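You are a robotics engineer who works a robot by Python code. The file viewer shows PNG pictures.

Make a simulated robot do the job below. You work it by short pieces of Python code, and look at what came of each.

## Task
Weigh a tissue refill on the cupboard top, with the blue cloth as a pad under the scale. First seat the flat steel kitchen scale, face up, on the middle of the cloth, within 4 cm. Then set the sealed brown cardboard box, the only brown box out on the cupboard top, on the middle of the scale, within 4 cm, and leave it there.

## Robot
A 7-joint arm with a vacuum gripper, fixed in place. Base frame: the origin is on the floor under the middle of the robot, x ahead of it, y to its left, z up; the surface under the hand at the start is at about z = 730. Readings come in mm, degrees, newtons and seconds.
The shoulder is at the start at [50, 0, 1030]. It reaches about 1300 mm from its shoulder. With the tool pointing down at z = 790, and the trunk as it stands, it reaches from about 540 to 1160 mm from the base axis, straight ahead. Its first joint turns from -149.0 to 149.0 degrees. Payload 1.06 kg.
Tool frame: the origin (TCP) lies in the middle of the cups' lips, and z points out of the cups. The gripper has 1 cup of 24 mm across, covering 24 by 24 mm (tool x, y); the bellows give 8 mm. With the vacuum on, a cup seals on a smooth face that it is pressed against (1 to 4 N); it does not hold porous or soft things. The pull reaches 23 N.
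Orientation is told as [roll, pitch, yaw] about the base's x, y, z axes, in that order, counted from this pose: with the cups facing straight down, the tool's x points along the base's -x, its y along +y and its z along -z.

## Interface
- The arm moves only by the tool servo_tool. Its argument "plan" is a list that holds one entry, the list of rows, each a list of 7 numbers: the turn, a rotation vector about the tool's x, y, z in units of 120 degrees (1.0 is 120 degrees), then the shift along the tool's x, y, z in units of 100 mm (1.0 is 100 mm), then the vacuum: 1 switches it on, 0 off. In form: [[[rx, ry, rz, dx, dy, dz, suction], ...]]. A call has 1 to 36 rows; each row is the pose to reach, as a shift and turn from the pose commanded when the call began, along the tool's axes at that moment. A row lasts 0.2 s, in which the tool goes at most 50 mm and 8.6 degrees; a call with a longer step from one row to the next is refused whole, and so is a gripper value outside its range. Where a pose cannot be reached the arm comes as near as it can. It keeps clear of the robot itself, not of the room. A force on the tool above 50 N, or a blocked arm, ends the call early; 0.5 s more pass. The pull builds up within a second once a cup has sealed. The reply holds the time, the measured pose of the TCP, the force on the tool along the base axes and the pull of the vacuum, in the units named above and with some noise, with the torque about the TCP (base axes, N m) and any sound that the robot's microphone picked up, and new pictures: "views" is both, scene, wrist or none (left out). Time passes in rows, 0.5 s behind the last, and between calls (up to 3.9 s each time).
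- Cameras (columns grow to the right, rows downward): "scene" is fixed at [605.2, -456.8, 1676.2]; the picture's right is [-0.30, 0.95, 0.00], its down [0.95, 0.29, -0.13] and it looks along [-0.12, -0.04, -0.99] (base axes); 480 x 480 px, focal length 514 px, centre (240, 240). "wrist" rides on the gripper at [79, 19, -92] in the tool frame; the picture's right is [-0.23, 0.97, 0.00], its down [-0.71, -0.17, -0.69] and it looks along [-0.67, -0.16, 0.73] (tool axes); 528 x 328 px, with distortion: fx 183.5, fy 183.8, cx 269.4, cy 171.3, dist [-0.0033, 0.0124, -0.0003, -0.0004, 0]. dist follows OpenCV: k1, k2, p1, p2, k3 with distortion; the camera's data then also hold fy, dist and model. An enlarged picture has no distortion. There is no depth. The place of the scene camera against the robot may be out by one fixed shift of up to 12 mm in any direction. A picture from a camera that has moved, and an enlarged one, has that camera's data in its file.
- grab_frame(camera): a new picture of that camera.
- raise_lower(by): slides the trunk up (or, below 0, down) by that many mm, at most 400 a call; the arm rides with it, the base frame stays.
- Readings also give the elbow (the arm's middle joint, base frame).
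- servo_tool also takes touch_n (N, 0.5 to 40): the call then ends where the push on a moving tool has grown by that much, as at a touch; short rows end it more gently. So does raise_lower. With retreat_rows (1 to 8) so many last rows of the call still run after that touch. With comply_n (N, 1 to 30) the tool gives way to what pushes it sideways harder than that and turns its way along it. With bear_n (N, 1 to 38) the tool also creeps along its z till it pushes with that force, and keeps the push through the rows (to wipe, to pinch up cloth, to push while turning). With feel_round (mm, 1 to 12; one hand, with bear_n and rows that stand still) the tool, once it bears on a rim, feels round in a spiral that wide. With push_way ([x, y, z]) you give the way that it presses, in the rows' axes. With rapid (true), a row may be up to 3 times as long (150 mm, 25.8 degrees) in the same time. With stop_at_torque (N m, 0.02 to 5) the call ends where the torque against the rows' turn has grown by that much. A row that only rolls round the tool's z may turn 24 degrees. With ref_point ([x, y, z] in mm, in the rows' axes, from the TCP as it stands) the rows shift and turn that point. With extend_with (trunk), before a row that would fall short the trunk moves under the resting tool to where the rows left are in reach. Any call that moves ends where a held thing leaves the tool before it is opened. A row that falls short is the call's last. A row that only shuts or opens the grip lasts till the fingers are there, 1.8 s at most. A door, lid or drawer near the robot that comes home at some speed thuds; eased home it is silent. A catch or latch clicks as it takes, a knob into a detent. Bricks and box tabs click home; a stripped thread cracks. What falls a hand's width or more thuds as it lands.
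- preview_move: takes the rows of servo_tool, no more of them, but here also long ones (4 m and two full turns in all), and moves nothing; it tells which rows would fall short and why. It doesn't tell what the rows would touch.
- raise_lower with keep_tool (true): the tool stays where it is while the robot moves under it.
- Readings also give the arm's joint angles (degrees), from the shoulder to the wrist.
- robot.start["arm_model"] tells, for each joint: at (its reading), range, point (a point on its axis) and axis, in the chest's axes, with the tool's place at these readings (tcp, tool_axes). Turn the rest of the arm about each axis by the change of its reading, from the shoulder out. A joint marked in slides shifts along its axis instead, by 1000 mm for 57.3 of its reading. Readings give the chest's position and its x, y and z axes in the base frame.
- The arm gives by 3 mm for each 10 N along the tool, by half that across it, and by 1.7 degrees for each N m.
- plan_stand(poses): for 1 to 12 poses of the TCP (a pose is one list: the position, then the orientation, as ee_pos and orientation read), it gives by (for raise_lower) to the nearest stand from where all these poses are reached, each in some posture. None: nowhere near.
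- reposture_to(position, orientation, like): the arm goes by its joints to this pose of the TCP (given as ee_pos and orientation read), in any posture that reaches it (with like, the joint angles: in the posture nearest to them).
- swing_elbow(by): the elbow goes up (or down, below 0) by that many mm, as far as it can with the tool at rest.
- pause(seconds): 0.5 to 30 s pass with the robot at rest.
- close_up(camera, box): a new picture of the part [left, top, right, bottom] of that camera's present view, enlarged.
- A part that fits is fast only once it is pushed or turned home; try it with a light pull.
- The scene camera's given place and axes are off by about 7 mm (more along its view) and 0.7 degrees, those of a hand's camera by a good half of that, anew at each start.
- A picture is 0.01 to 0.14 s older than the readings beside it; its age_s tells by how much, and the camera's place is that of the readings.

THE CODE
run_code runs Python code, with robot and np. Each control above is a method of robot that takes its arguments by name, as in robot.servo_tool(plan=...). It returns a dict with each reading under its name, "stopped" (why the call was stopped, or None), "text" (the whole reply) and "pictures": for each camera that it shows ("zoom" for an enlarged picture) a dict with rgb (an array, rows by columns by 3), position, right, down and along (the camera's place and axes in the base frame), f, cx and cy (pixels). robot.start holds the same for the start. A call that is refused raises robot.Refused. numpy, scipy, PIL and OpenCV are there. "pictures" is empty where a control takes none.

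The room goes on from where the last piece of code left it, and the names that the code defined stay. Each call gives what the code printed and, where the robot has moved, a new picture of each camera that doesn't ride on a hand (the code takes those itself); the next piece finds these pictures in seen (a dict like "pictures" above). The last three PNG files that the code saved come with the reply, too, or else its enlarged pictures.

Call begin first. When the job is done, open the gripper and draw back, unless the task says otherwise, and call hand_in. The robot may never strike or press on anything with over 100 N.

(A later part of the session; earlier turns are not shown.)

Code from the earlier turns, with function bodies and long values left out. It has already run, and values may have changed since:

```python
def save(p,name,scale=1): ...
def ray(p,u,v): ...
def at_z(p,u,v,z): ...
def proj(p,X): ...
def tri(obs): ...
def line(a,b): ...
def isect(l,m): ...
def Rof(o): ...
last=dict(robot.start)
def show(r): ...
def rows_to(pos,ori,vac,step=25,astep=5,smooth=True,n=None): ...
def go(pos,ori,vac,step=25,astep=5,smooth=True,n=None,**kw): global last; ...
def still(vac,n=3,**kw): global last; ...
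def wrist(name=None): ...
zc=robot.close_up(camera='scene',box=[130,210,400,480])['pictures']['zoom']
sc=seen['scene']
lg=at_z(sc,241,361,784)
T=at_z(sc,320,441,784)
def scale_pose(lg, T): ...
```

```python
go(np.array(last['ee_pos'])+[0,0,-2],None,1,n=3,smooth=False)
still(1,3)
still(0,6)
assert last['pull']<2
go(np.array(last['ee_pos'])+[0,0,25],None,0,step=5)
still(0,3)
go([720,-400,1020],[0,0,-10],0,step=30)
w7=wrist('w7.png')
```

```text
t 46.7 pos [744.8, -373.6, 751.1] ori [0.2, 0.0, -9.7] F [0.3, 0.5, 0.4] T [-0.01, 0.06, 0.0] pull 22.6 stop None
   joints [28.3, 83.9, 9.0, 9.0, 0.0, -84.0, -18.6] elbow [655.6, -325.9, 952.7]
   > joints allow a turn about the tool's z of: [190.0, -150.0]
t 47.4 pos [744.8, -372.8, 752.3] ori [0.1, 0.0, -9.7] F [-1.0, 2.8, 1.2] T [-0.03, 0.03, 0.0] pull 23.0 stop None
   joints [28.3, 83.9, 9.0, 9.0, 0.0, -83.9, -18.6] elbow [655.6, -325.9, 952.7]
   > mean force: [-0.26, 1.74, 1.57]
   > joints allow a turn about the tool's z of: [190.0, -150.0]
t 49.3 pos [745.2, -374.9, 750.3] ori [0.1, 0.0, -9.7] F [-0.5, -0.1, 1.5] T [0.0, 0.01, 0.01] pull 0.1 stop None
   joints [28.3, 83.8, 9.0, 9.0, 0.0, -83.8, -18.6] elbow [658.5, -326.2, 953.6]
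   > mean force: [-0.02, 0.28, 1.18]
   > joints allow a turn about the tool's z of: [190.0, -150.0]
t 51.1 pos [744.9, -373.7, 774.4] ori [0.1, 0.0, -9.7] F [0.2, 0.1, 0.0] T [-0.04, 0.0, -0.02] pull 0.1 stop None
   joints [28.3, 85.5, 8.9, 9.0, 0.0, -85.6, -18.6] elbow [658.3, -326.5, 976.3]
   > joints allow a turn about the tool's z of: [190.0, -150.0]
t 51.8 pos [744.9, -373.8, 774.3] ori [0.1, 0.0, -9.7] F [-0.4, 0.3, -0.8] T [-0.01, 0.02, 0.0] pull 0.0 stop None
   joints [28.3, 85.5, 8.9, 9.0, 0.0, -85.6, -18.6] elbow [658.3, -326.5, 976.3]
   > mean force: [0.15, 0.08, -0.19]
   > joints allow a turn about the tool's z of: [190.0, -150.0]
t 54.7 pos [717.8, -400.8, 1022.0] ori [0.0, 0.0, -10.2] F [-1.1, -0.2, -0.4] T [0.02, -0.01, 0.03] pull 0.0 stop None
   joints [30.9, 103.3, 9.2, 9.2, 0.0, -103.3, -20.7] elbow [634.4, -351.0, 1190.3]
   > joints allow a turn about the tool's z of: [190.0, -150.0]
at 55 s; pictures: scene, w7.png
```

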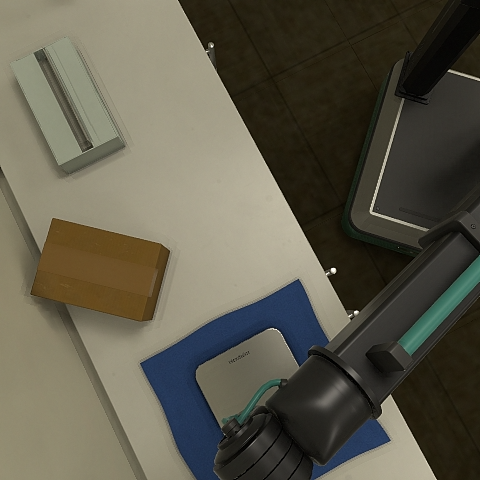

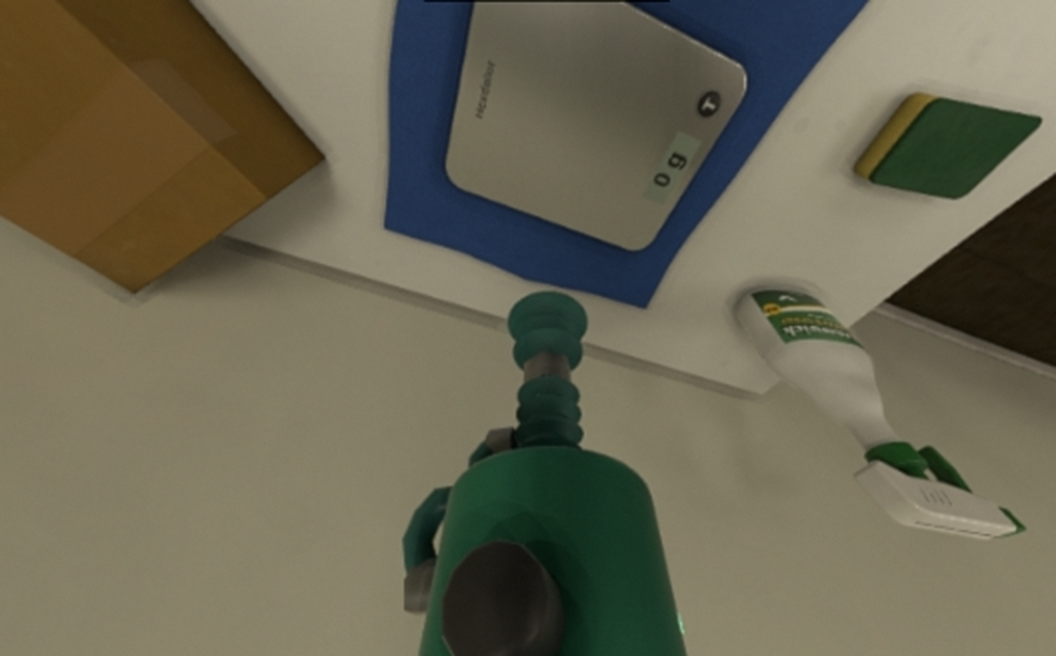

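```python
go([520,-400,1030],[0,0,0],0,step=30)
w8=wrist('w8.png')
go([520,-660,960],[0,0,0],0,step=30)
w9=wrist('w9.png')
zc=robot.close_up(camera='scene',box=[130,210,400,480])['pictures']['zoom'];save(zc,'zc.png',2)
```

```text
t 57.3 pos [521.5, -398.3, 1028.1] ori [0.0, -0.3, 0.0] F [0.9, 0.3, 0.0] T [-0.03, -0.01, -0.02] pull 0.1 stop None
   joints [40.3, 107.2, 4.7, 4.8, 0.2, -107.1, -40.2] elbow [448.6, -337.5, 1191.1]
   > joints allow a turn about the tool's z of: [210.0, -130.0]
t 60.7 pos [518.9, -661.9, 958.6] ori [0.1, 0.2, 0.1] F [0.3, 0.9, -0.1] T [0.03, -0.01, -0.01] pull 0.0 stop None
   joints [54.6, 98.6, 9.8, 9.8, -0.2, -98.8, -54.6] elbow [461.8, -582.4, 1136.6]
   > joints allow a turn about the tool's z of: [220.0, -110.0]
at 61 s; pictures: scene, w8.png, w9.png, zc.png
```

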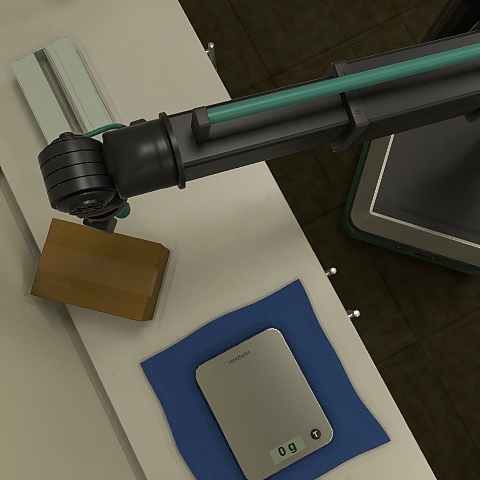

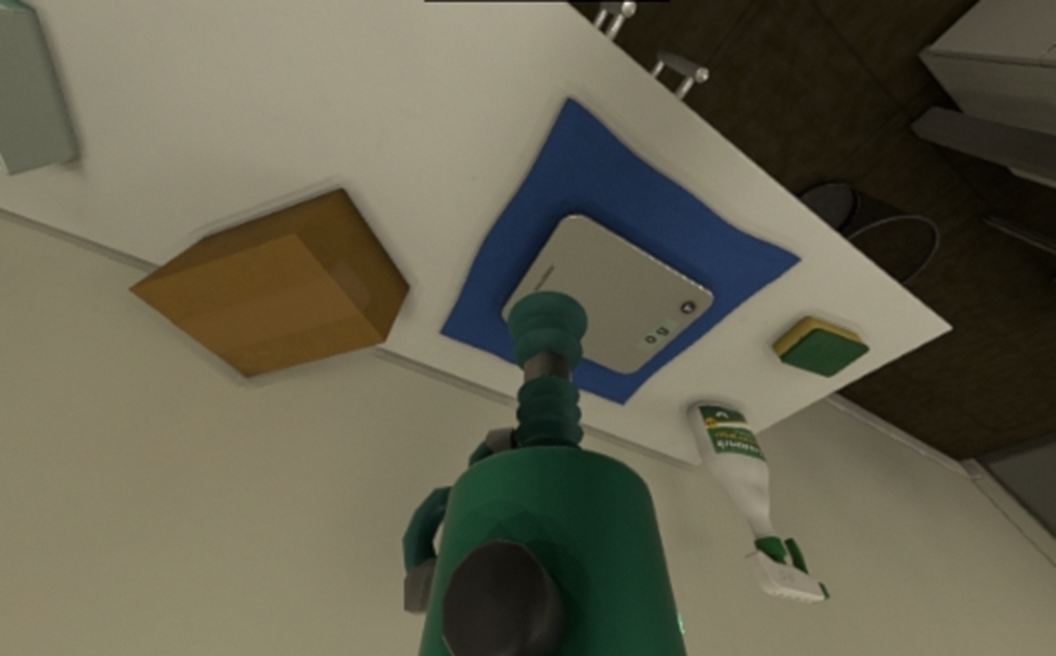

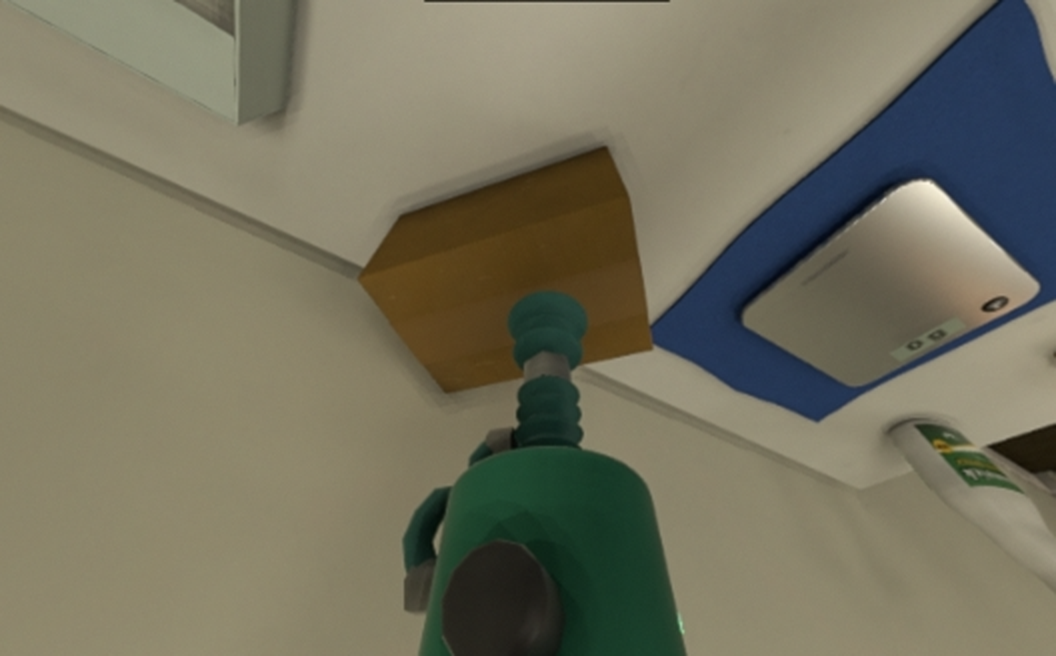

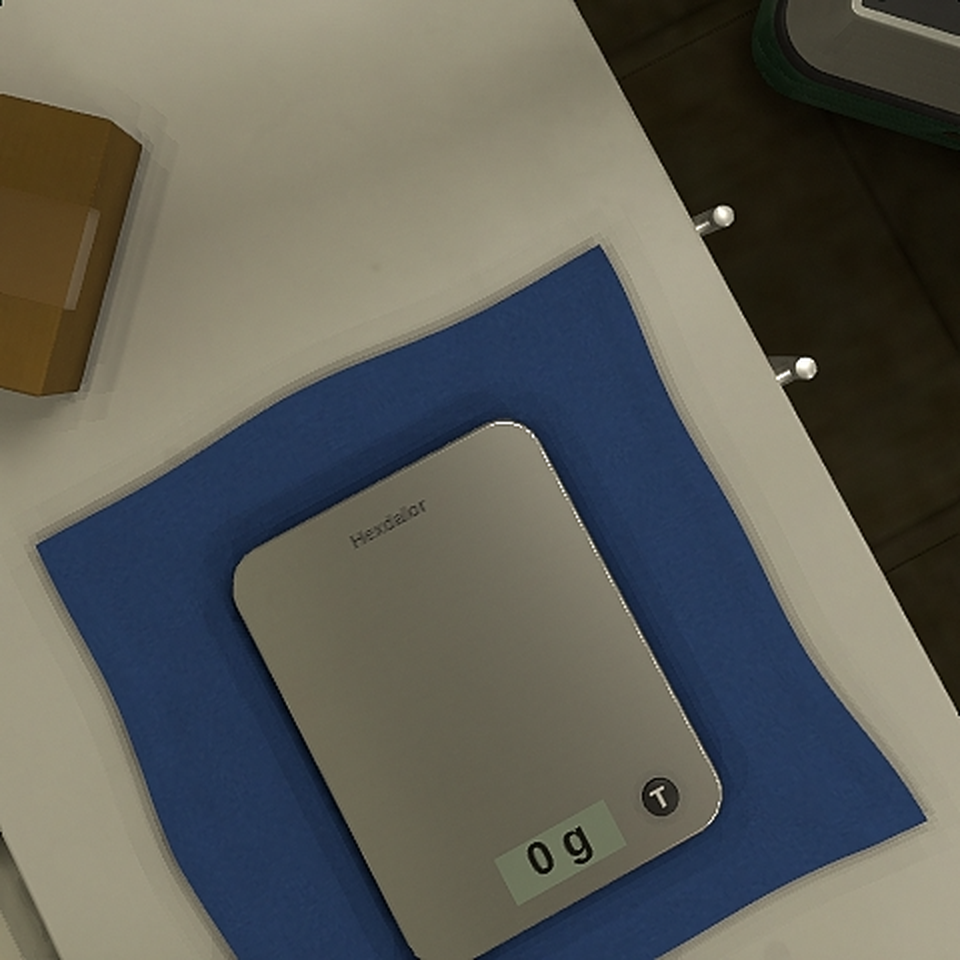

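```python
SP=scale_pose(at_z(zc,388/2,523/2,752),at_z(zc,660/2,797/2,753));print('scale (scene)',SP)
cl=[at_z(zc,u/2,v/2,733) for u,v in [(599,244),(36,546),(927,821)]];print('cloth (scene)',cl,(cl[1]+cl[2])/2)
cw=np.array([at_z(w8,u/2,v/2,736) for u,v in [(570,97),(441,333),(802,259),(624,405)]]);print('cloth (wrist)',cw,cw.mean(0))
print('scale (wrist)',scale_pose(at_z(w8,544/2,277/2,755),at_z(w8,688/2,307/2,756)))
BT=[]
for a,b in [((130,289),(358,277)),((296,233),(628,192)),((384,341),(652,349)),((248,377),(446,393))]:
    t=tri([(w8,a[0]/2,a[1]/2),(w9,b[0]/2,b[1]/2)]);print(t);BT.append(t[0])
print(np.mean(BT,0))
for z in (825,830,835):print(np.mean([at_z(w9,u/2,v/2,z) for u,v in [(358,277),(628,192),(652,349),(446,393)]],0))
go([612,-708,870],[0,0,0],0,step=15)
w10=wrist('w10.png')
```

```text
scale (scene) (array([ 755.4, -366.5]), np.float64(44.958053177158384), np.float64(1.0089477377600273))
cloth (scene) [array([ 526.5, -369.1,  733. ]), array([ 757.1, -597.4,  733. ]), array([ 752.1, -132.8,  733. ])] [ 754.6 -365.1  733. ]
cloth (wrist) [[ 512.5 -368.2  736. ]
 [ 745.9 -595.5  736. ]
 [ 738.4 -128.7  736. ]
 [ 976.2 -357.7  736. ]] [ 743.3 -362.5  736. ]
scale (wrist) (array([ 741.6, -364.8]), np.float64(44.97987818981315), np.float64(1.0163207749076213))
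(array([ 549.3, -800.7,  832.3]), [array([-0.1, -0.1]), array([0. , 0.2])])
(array([ 533.9, -611.1,  834.6]), [array([-0.2, -0.5]), array([0. , 0.8])])
(array([ 662.1, -601.9,  838.7]), [array([-0. ,  0.5]), array([-0. , -0.6])])
(array([ 679.5, -789.7,  834.7]), [array([-0.1,  0.3]), array([ 0. , -0.4])])
[ 606.2 -700.8  835.1]
[ 614.6 -702.9  825. ]
[ 610.8 -701.6  830. ]
[ 607.  -700.3  835. ]
t 64.1 pos [613.0, -708.5, 870.6] ori [0.1, 0.3, 0.1] F [0.5, 0.3, -0.5] T [0.0, 0.04, 0.01] pull 0.0 stop None
   joints [51.4, 92.1, 12.2, 12.2, -0.2, -92.4, -51.4] elbow [551.2, -627.2, 1059.2]
   > joints allow a turn about the tool's z of: [220.0, -120.0]
at 64 s; pictures: scene, w10.png
```

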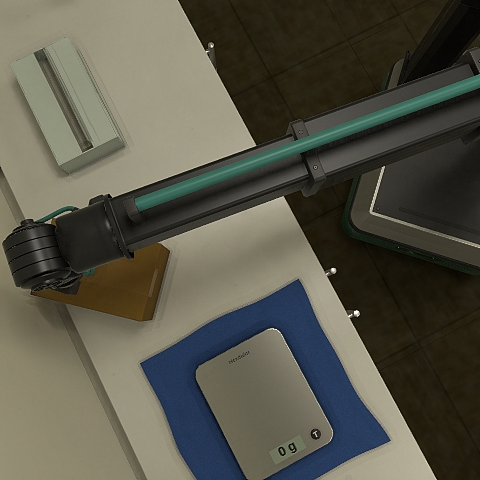

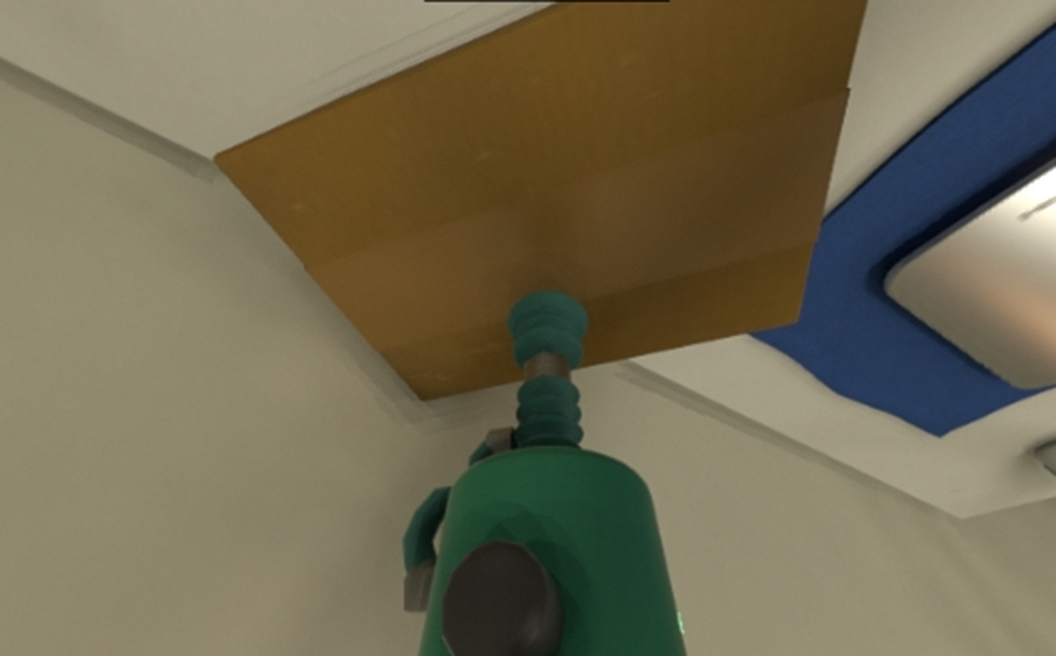

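```python
for z in (828,833):print((at_z(w10,214/2,158/2,z)+at_z(w10,799/2,322/2,z))/2)
go([612,-706,848],[0,0,0],0,step=6)
go([612,-706,815],[0,0,0],0,step=1.5,smooth=False,touch_n=3)
still(0,3)
w11=wrist('w11.png')
```

```text
[ 612.2 -700.7  828. ]
[ 609.4 -700.2  833. ]
t 65.6 pos [613.1, -707.4, 847.7] ori [0.2, -0.2, 0.0] F [-0.1, 0.2, 0.1] T [0.0, 0.04, 0.0] pull 0.2 stop None
   joints [51.5, 90.7, 12.1, 12.1, 0.3, -90.7, -51.5] elbow [547.8, -629.6, 1039.0]
   > joints allow a turn about the tool's z of: [220.0, -120.0]
t 69.2 pos [612.3, -705.4, 829.9] ori [-0.2, -0.5, 0.0] F [0.2, -1.1, 2.9] T [-0.02, 0.03, -0.04] pull 0.0 stop stopped in row 16: the force on the tool changed by as much as was asked; the commanded pose now lies on the row's line, as far along as the tool got
   joints [51.4, 89.6, 12.0, 12.1, 0.1, -89.1, -51.4] elbow [548.7, -626.4, 1021.0]
   > joints allow a turn about the tool's z of: [220.0, -120.0]
   > stopped in row 16: the force on the tool changed by as much as was asked; the commanded pose now lies on the row's line, as far along as the tool got
t 69.9 pos [612.3, -705.4, 830.0] ori [-0.2, -0.5, 0.0] F [-0.6, -0.8, 2.7] T [0.01, -0.01, 0.01] pull 0.1 stop None
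   joints [51.4, 89.6, 12.0, 12.1, 0.1, -89.1, -51.4] elbow [548.7, -626.4, 1021.0]
   > mean force: [0.01, -0.21, 2.54]
   > joints allow a turn about the tool's z of: [220.0, -120.0]
at 70 s; pictures: scene, w11.png
```

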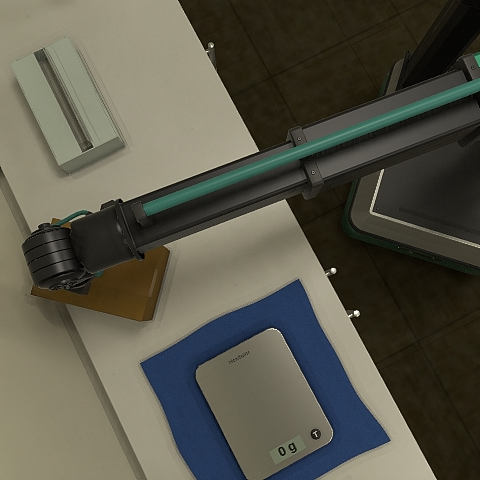

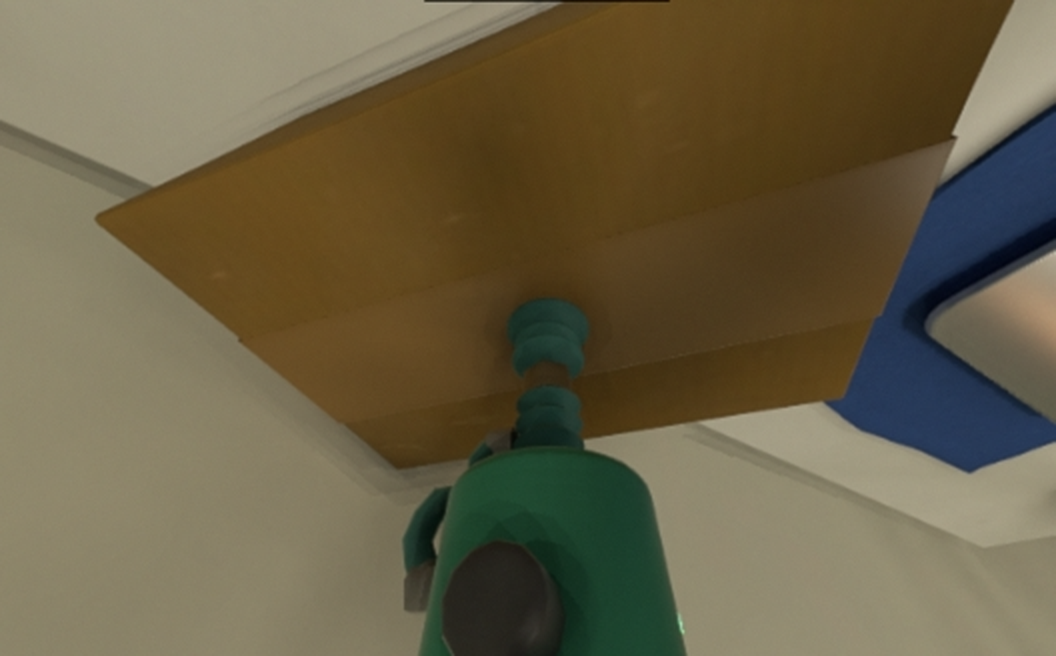

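```python
print('centre',(at_z(w11,96/2,217/2,833)+at_z(w11,845/2,399/2,833))/2,'cup',at_z(w11,548/2,328/2,833))
r=still(1,7)
if r['pull']>10:
    p=np.array(last['ee_pos'])
    go(p+[-2,2,20],[0,0,0],1,step=3)
    still(1,6)
w12=wrist('w12.png')
```

```text
centre [ 609.2 -699.3  833. ] cup [ 608.7 -700.8  833. ]
t 71.8 pos [612.3, -705.4, 829.8] ori [-0.2, -0.5, 0.0] F [-0.2, -1.0, 2.7] T [-0.02, 0.0, -0.02] pull 22.9 stop None
   joints [51.4, 89.6, 12.0, 12.1, 0.2, -89.1, -51.4] elbow [548.7, -626.4, 1021.0]
   > mean force: [0.31, -0.44, 2.24]
   > joints allow a turn about the tool's z of: [220.0, -120.0]
t 74.1 pos [609.1, -702.0, 848.9] ori [0.1, 0.3, 0.0] F [-0.7, -0.1, -1.5] T [0.02, -0.01, 0.01] pull 23.0 stop None
   joints [51.4, 90.8, 12.0, 12.0, -0.1, -91.1, -51.4] elbow [549.3, -625.4, 1042.0]
   > joints allow a turn about the tool's z of: [220.0, -120.0]
t 75.4 pos [609.2, -702.0, 848.7] ori [0.1, 0.3, 0.0] F [-0.1, 0.7, -1.3] T [0.01, 0.0, -0.01] pull 23.0 stop None
   joints [51.4, 90.8, 12.0, 12.0, -0.1, -91.1, -51.4] elbow [549.3, -625.4, 1042.0]
   > mean force: [0.03, -0.04, -1.46]
   > joints allow a turn about the tool's z of: [220.0, -120.0]
at 75 s; pictures: scene, w12.png
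```

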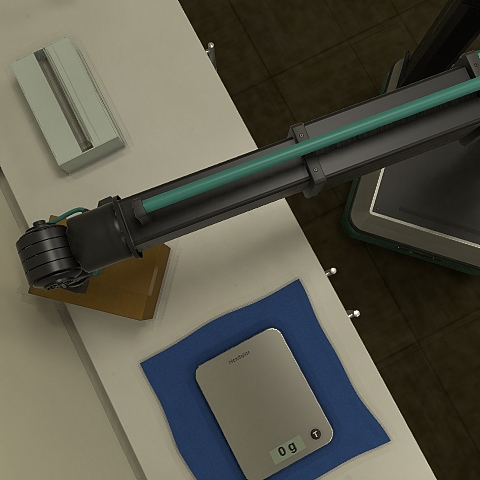

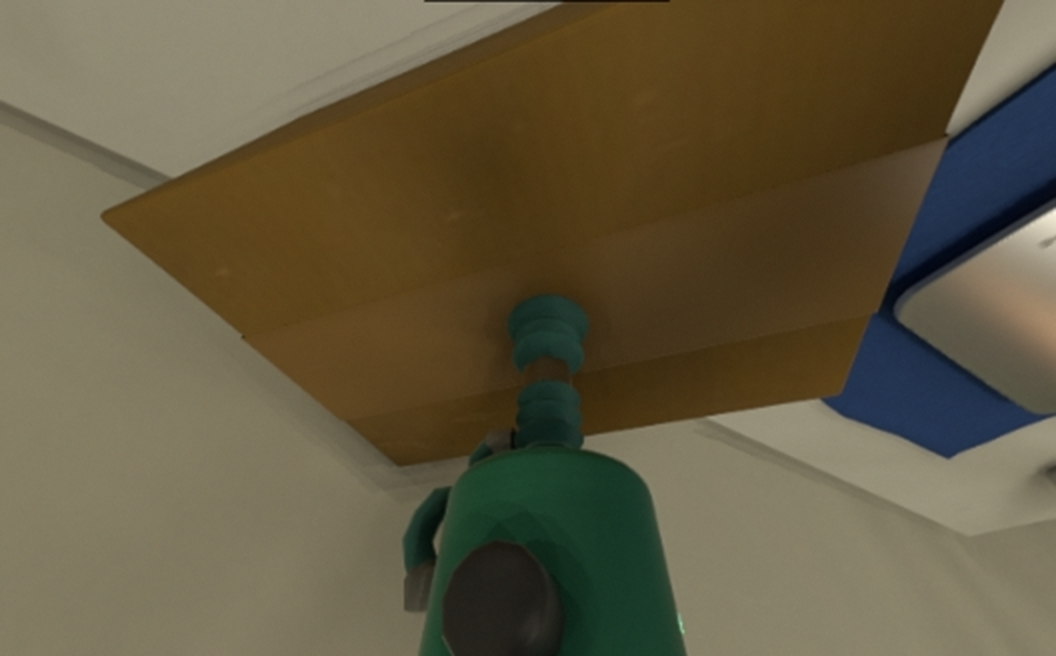

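```python
go([585,-665,910],[0,0,0],1,step=12)
assert last['pull']>15
print(robot.preview_move(plan=[[list(map(float,x)) for x in rows_to([742,-373,910],[0,0,41],1,step=20)]])['text'])
go([742,-373,910],[0,0,41],1,step=20,astep=3)
assert last['pull']>15
go([742,-373,880],[0,0,41],1,step=7)
w13=wrist('w13.png')
zd=robot.close_up(camera='scene',box=[160,280,360,480])['pictures']['zoom'];save(zd,'zd.png',2)
```

```text
t 77.9 pos [586.3, -664.9, 911.1] ori [0.1, 0.3, 0.0] F [-0.3, -0.6, -1.4] T [0.02, 0.02, -0.03] pull 22.8 stop None
   joints [51.1, 94.9, 10.8, 10.9, -0.1, -95.2, -51.1] elbow [526.8, -592.3, 1091.6]
   > joints allow a turn about the tool's z of: [220.0, -120.0]
every row is in reach
t 83.2 pos [741.6, -374.2, 908.3] ori [-0.4, 0.0, 40.7] F [-0.3, 0.5, -2.1] T [0.01, 0.01, 0.01] pull 22.9 stop None
   joints [28.3, 95.2, 8.8, 8.9, -0.2, -95.0, -69.0] elbow [653.6, -325.5, 1090.9]
   > joints allow a turn about the tool's z of: [240.0, -100.0]
t 84.9 pos [743.3, -373.1, 881.4] ori [0.2, -0.1, 41.1] F [0.3, -0.1, -1.2] T [-0.01, 0.0, 0.01] pull 22.9 stop None
   joints [28.3, 93.2, 8.8, 8.9, 0.2, -93.4, -69.5] elbow [656.3, -326.4, 1065.5]
   > joints allow a turn about the tool's z of: [240.0, -100.0]
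at 85 s; pictures: scene, w13.png, zd.png
```

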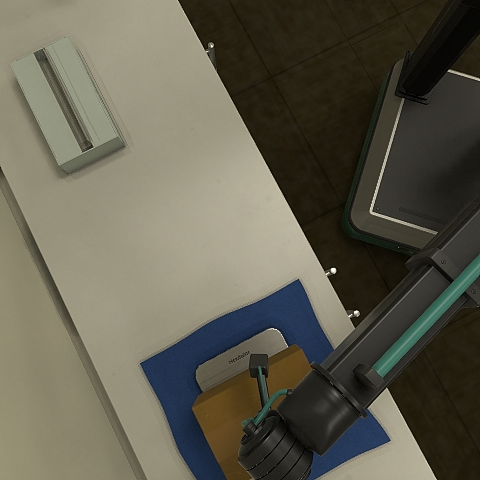

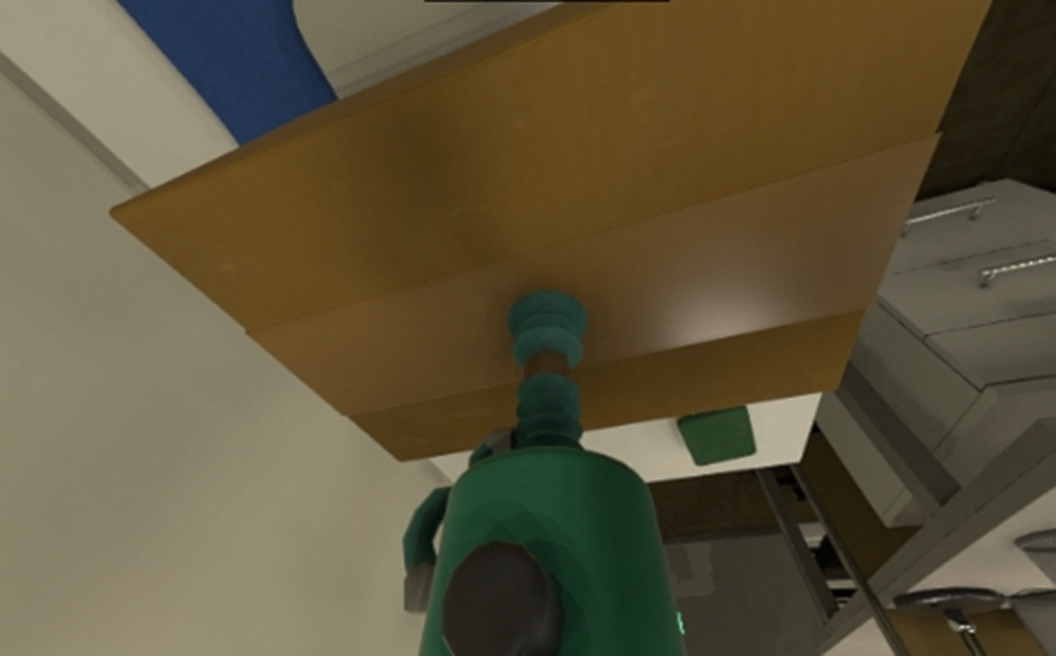

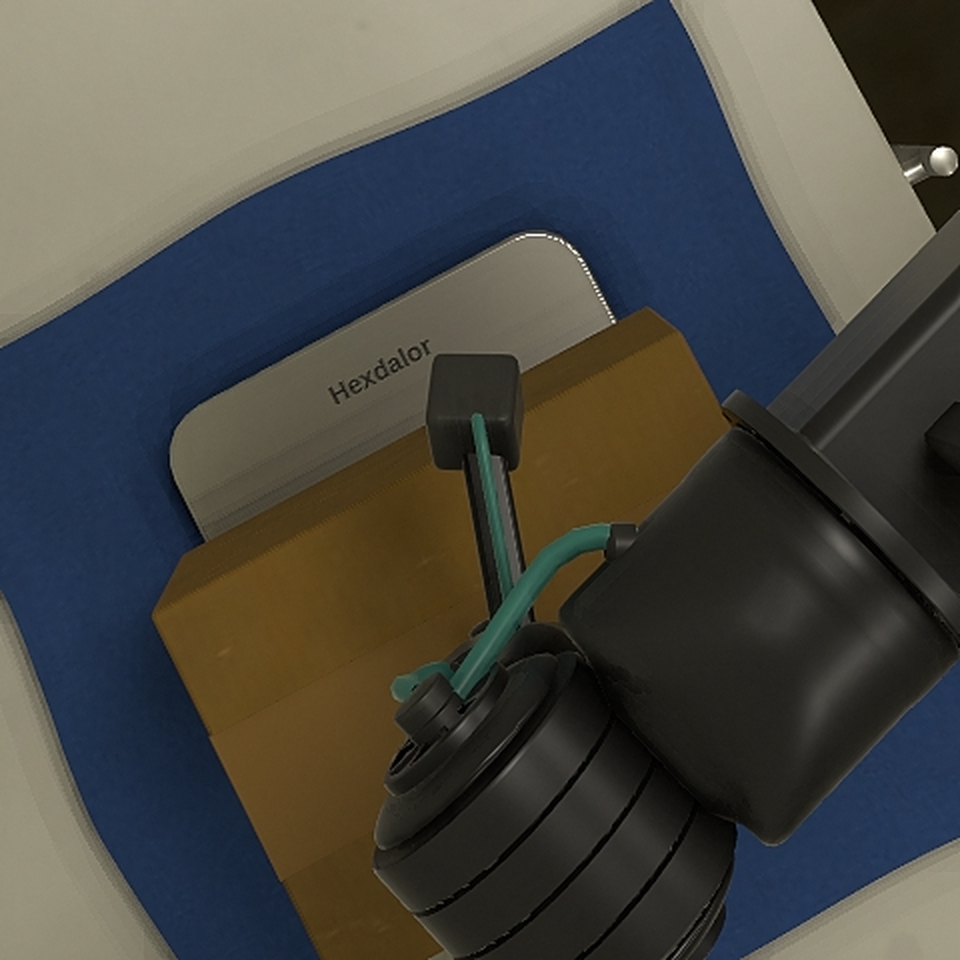

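```python
c,th,_=SP;u=np.array([np.cos(np.radians(th)),np.sin(np.radians(th))]);v=np.array([-u[1],u[0]])
def loc(X): return np.array([(X[:2]-c)@u,(X[:2]-c)@v])
for nm,(a,b),z in [('botL',(186,553),777),('botR',(648,306),777),('topL',(152,615),881),('topR',(683,333),881)]:
    print(nm,loc(at_z(zd,a/2,b/2,z)))
```

```text
botL [-69.  -89.9]
botR [-68.6  95.8]
topL [-68.9 -92.6]
topR [-67.8  95.5]
at 85 s; pictures: none, as the robot has not moved
```

```python
go([743,-374,868],[0,0,41],1,step=4)
go([743,-374,848],[0,0,41],1,step=1.2,smooth=False,touch_n=3)
still(1,4)
```

```text
t 86.3 pos [743.2, -372.2, 865.8] ori [-0.2, 0.2, 41.2] F [-0.1, -0.9, -1.6] T [0.0, -0.02, -0.02] pull 23.1 stop None
   joints [28.3, 92.2, 8.8, 8.8, -0.1, -92.0, -69.4] elbow [655.0, -323.0, 1058.1]
   > joints allow a turn about the tool's z of: [240.0, -100.0]
t 89.1 pos [742.6, -375.4, 856.1] ori [-0.2, 0.1, 41.2] F [-0.1, 0.3, 1.1] T [0.03, 0.02, 0.01] pull 23.1 stop stopped in row 12: the force on the tool changed by as much as was asked; the commanded pose now lies on the row's line, as far along as the tool got
   joints [28.4, 91.4, 8.8, 8.8, -0.1, -91.2, -69.6] elbow [655.1, -329.2, 1045.9]
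   > joints allow a turn about the tool's z of: [240.0, -100.0]
   > stopped in row 12: the force on the tool changed by as much as was asked; the commanded pose now lies on the row's line, as far along as the tool got
t 90.0 pos [742.5, -375.4, 856.1] ori [-0.2, 0.1, 41.2] F [0.1, 0.4, -0.8] T [0.03, -0.02, 0.04] pull 23.2 stop None
   joints [28.4, 91.4, 8.8, 8.8, -0.1, -91.2, -69.6] elbow [655.1, -329.2, 1045.9]
   > mean force: [-0.26, 0.46, -0.55]
   > joints allow a turn about the tool's z of: [240.0, -100.0]
at 90 s; pictures: scene
```

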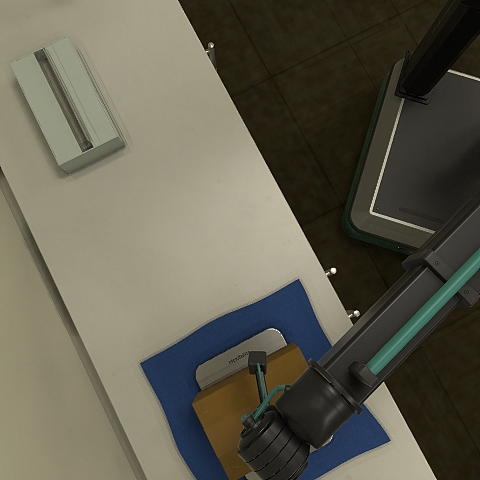

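```python
go(np.array(last['ee_pos'])+[0,0,-1.5],None,1,n=3,smooth=False)
still(1,3)
still(0,6)
assert last['pull']<2
go(np.array(last['ee_pos'])+[0,0,30],None,0,step=5)
still(0,3)
go([740,-370,980],[0,0,41],0,step=25)
go([600,-300,1040],[0,0,-10],0,step=25)
w14=wrist('w14.png')
go([465,-409,1062],[0,0,0],0,step=25)
w15=wrist('w15.png')
ze=robot.close_up(camera='scene',box=[160,280,360,480])['pictures']['zoom'];save(ze,'ze.png',2)
```

```text
t 90.7 pos [742.9, -374.2, 856.1] ori [-0.2, 0.1, 41.2] F [-1.6, -0.2, 1.4] T [0.02, -0.01, 0.04] pull 23.6 stop None
   joints [28.4, 91.3, 8.8, 8.8, -0.1, -91.2, -69.6] elbow [654.4, -329.7, 1046.6]
   > joints allow a turn about the tool's z of: [240.0, -100.0]
t 91.4 pos [742.9, -374.1, 856.0] ori [-0.2, 0.1, 41.2] F [-1.3, -0.3, 1.3] T [0.01, -0.02, -0.02] pull 22.6 stop None
   joints [28.4, 91.3, 8.8, 8.8, -0.1, -91.2, -69.6] elbow [655.5, -324.0, 1043.2]
   > mean force: [-1.26, -0.16, 1.15]
   > joints allow a turn about the tool's z of: [240.0, -100.0]
t 93.3 pos [741.8, -374.2, 853.6] ori [0.2, -0.1, 40.9] F [0.3, 0.0, 0.6] T [0.03, -0.02, 0.01] pull 0.0 stop None
   joints [28.4, 91.3, 8.8, 8.8, 0.1, -91.3, -69.4] elbow [656.0, -328.2, 1046.6]
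   > mean force: [0.04, -0.09, 0.78]
   > joints allow a turn about the tool's z of: [240.0, -100.0]
t 95.5 pos [742.5, -374.4, 883.8] ori [0.1, -0.1, 40.9] F [-0.5, 0.2, -0.8] T [0.02, 0.0, 0.04] pull 0.1 stop None
   joints [28.5, 93.5, 8.8, 8.9, 0.1, -93.5, -69.4] elbow [656.7, -329.1, 1075.1]
   > joints allow a turn about the tool's z of: [240.0, -100.0]
t 96.2 pos [742.5, -374.4, 883.5] ori [0.1, -0.1, 40.9] F [0.8, -0.4, -0.4] T [0.0, -0.02, 0.02] pull 0.0 stop None
   joints [28.5, 93.4, 8.8, 8.9, 0.1, -93.4, -69.4] elbow [657.5, -326.0, 1069.8]
   > mean force: [-0.03, -0.14, -0.18]
   > joints allow a turn about the tool's z of: [240.0, -100.0]
t 97.9 pos [739.6, -369.1, 980.3] ori [0.0, -0.1, 41.0] F [-0.2, 0.0, 0.1] T [0.0, 0.02, 0.01] pull 0.1 stop None
   joints [28.3, 100.4, 9.0, 9.1, 0.1, -100.4, -69.2] elbow [653.6, -324.3, 1156.9]
   > joints allow a turn about the tool's z of: [240.0, -100.0]
t 101.6 pos [600.5, -301.7, 1040.5] ori [0.0, 0.0, -9.8] F [-0.2, 0.0, 0.5] T [-0.02, -0.02, 0.0] pull 0.0 stop None
   joints [28.7, 108.0, 5.1, 5.2, -0.1, -108.0, -18.9] elbow [518.7, -256.2, 1201.5]
   > joints allow a turn about the tool's z of: [190.0, -150.0]
t 104.1 pos [464.5, -407.5, 1064.2] ori [-0.2, -0.1, -0.3] F [-0.5, -0.7, -0.2] T [0.0, 0.0, 0.0] pull 0.2 stop None
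   joints [44.5, 111.3, 4.1, 4.1, 0.0, -111.2, -44.2] elbow [397.9, -343.0, 1218.7]
   > joints allow a turn about the tool's z of: [0.0, -120.0]
at 104 s; pictures: scene, w14.png, w15.png, ze.png
```

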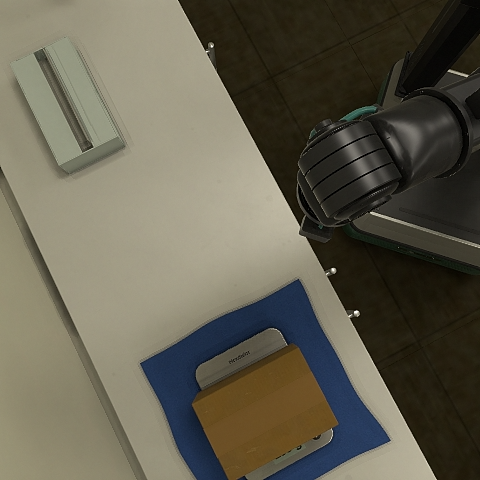

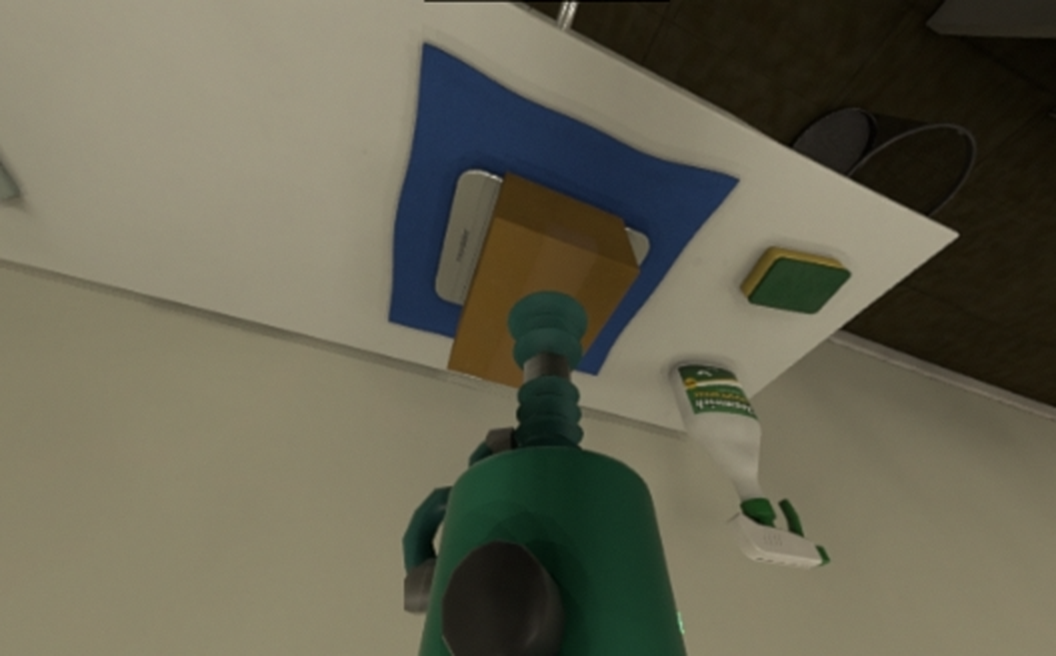

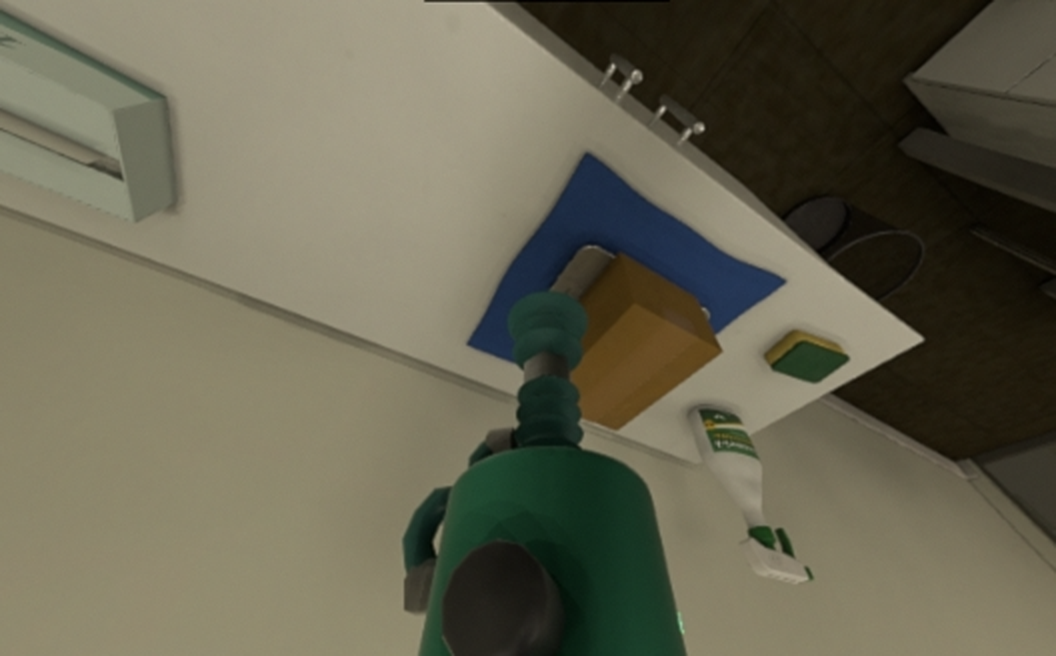

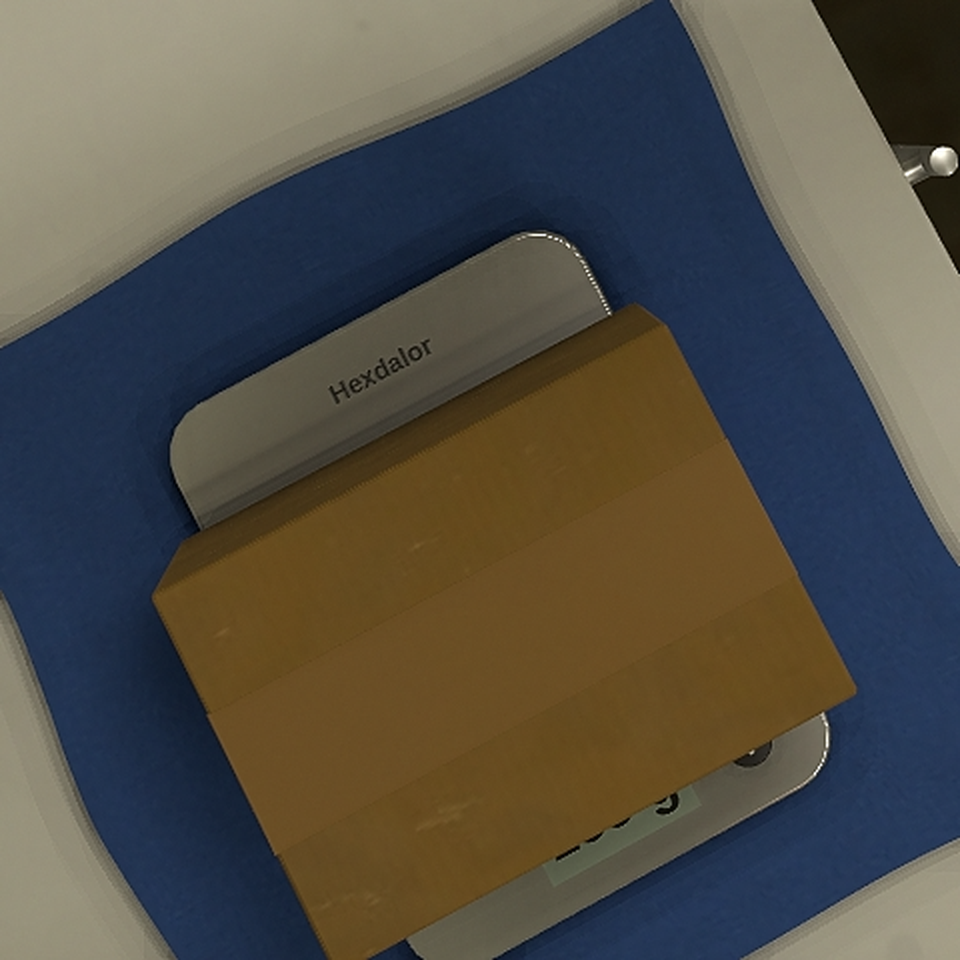

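```python
print('box centre vs scale',loc((at_z(ze,153/2,598/2,857)+at_z(ze,857/2,692/2,857))/2))
print('logo vs scale (was -90.4,-0.7)',loc(at_z(ze,381/2,371/2,752)))
print(robot.preview_move(plan=[[list(map(float,x)) for x in rows_to([770,-240,1010],[0,0,-100],0,step=25,astep=6)]])['text'])
go([770,-240,1010],[0,0,-100],0,step=25,astep=6)
w16=wrist('w16.png')
q=proj(w16,[806,-308,753]);print(q)
zf=robot.close_up(camera='wrist',box=[int(q[0]-55),int(max(0,q[1]-35)),int(q[0]+55),int(max(0,q[1]-35)+70)])['pictures']['zoom'];save(zf,'zf.png',2)
```

```text
box centre vs scale [-5.1 -0.7]
logo vs scale (was -90.4,-0.7) [-90.7  -0.7]
every row is in reach
t 109.8 pos [769.2, -238.9, 1007.5] ori [-0.2, 0.2, -99.9] F [0.3, -0.2, 0.1] T [-0.02, -0.03, -0.02] pull 0.1 stop None
   joints [18.4, 102.7, 8.5, 8.5, 0.1, -102.9, 81.4] elbow [678.3, -210.2, 1177.5]
   > joints allow a turn about the tool's z of: [90.0, -250.0]
[302.3  94.6]
at 110 s; pictures: scene, w16.png, zf.png
```

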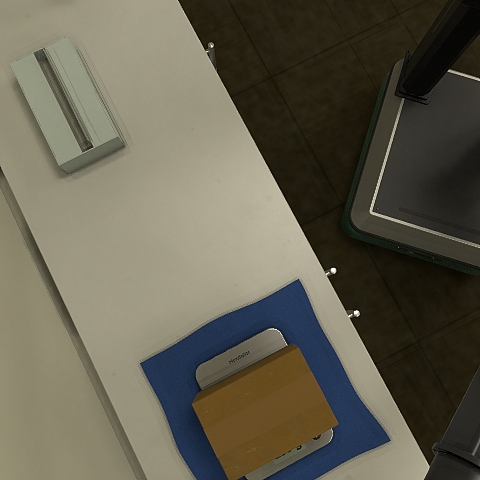

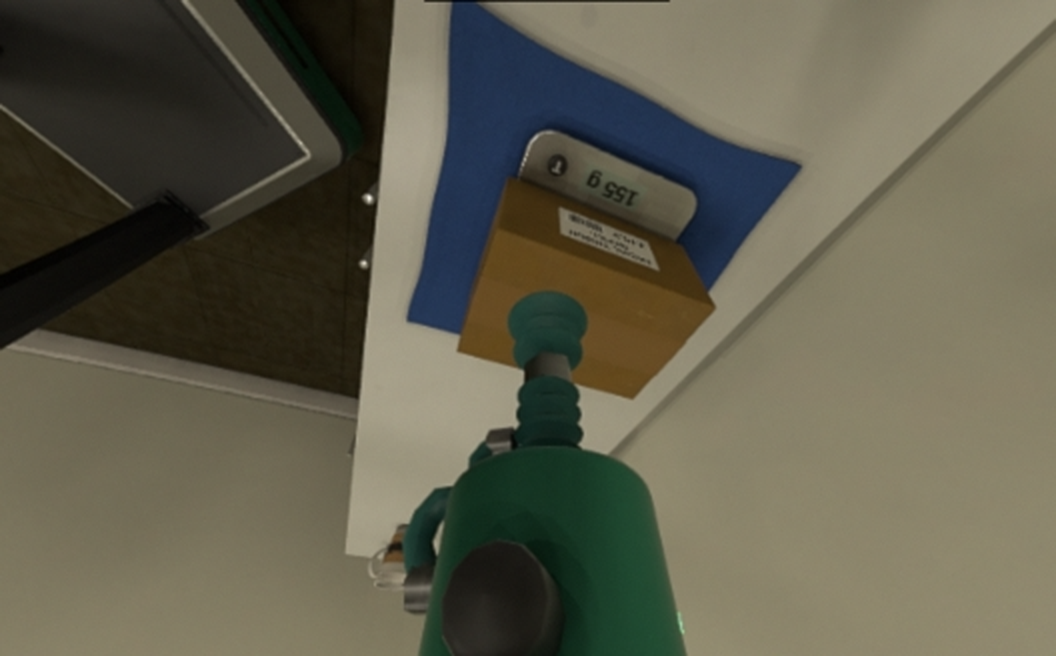

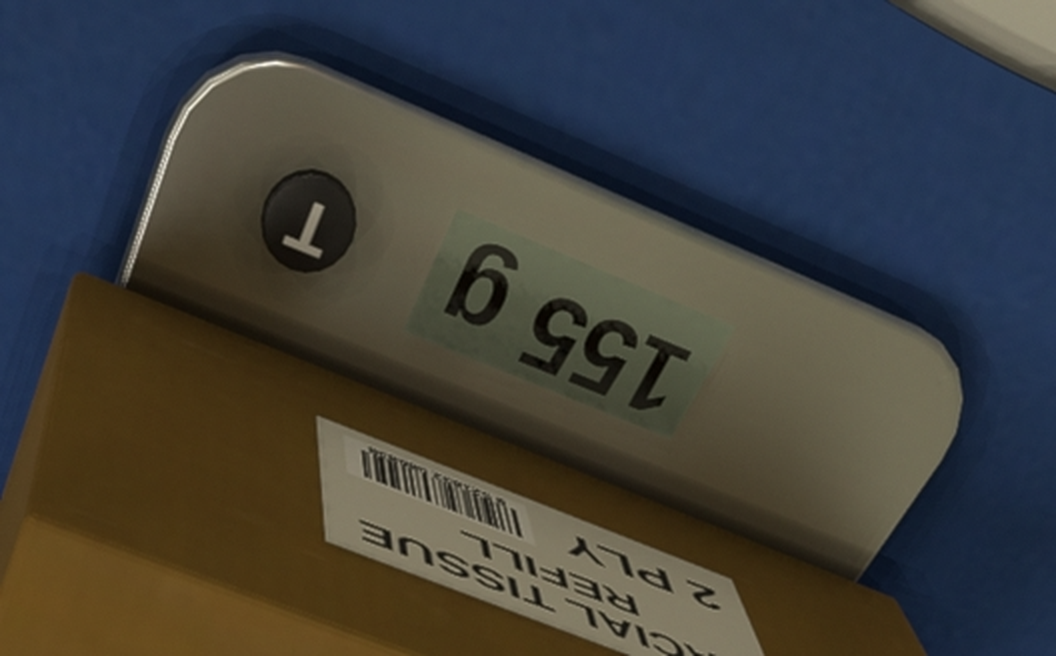

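```python
go([500,-400,1062],[0,0,0],0,step=25,astep=6)
w17=wrist('w17.png')
```

```text
t 115.5 pos [501.8, -400.6, 1060.2] ori [0.0, 0.0, 0.0] F [0.3, 0.1, 1.0] T [-0.01, -0.06, 0.0] pull 0.1 stop None
   joints [41.6, 110.4, 4.7, 4.7, 0.0, -110.3, -41.6] elbow [431.1, -337.8, 1218.6]
   > joints allow a turn about the tool's z of: [210.0, -130.0]
at 115 s; pictures: scene, w17.png
```

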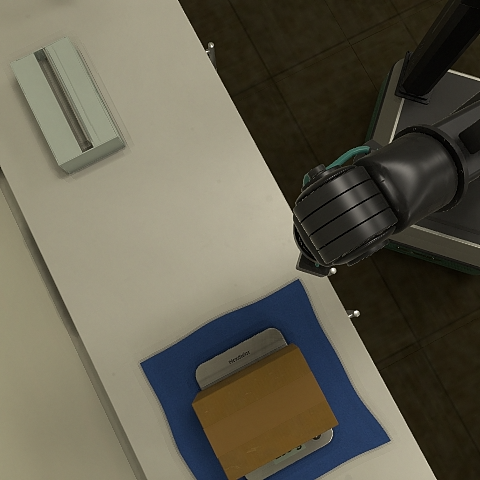

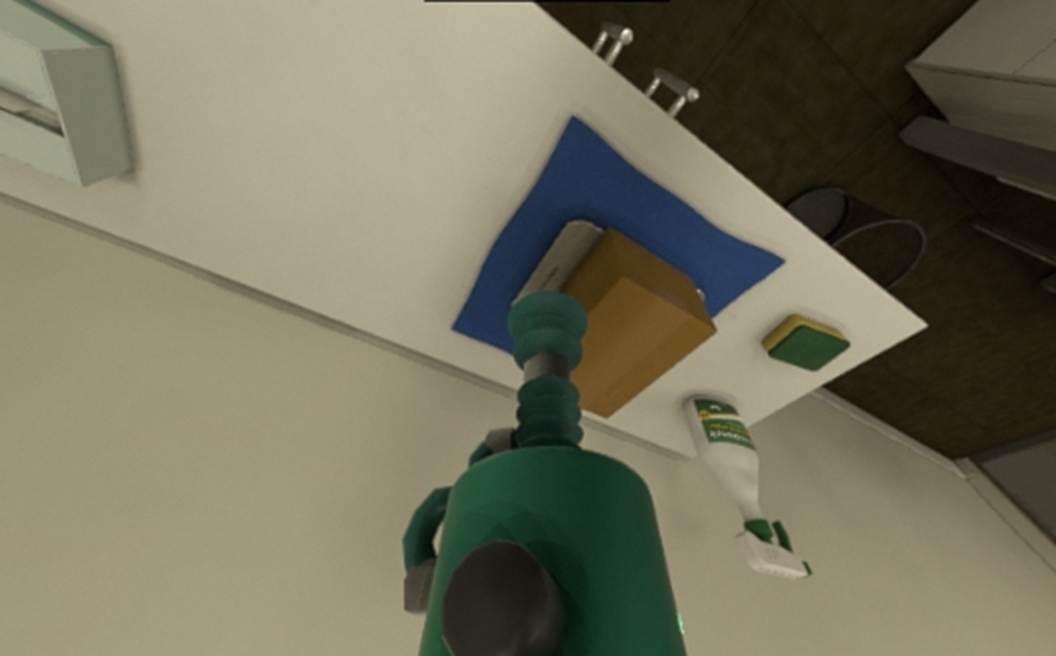

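Request:
hand_in()

```text
Handed in.
```

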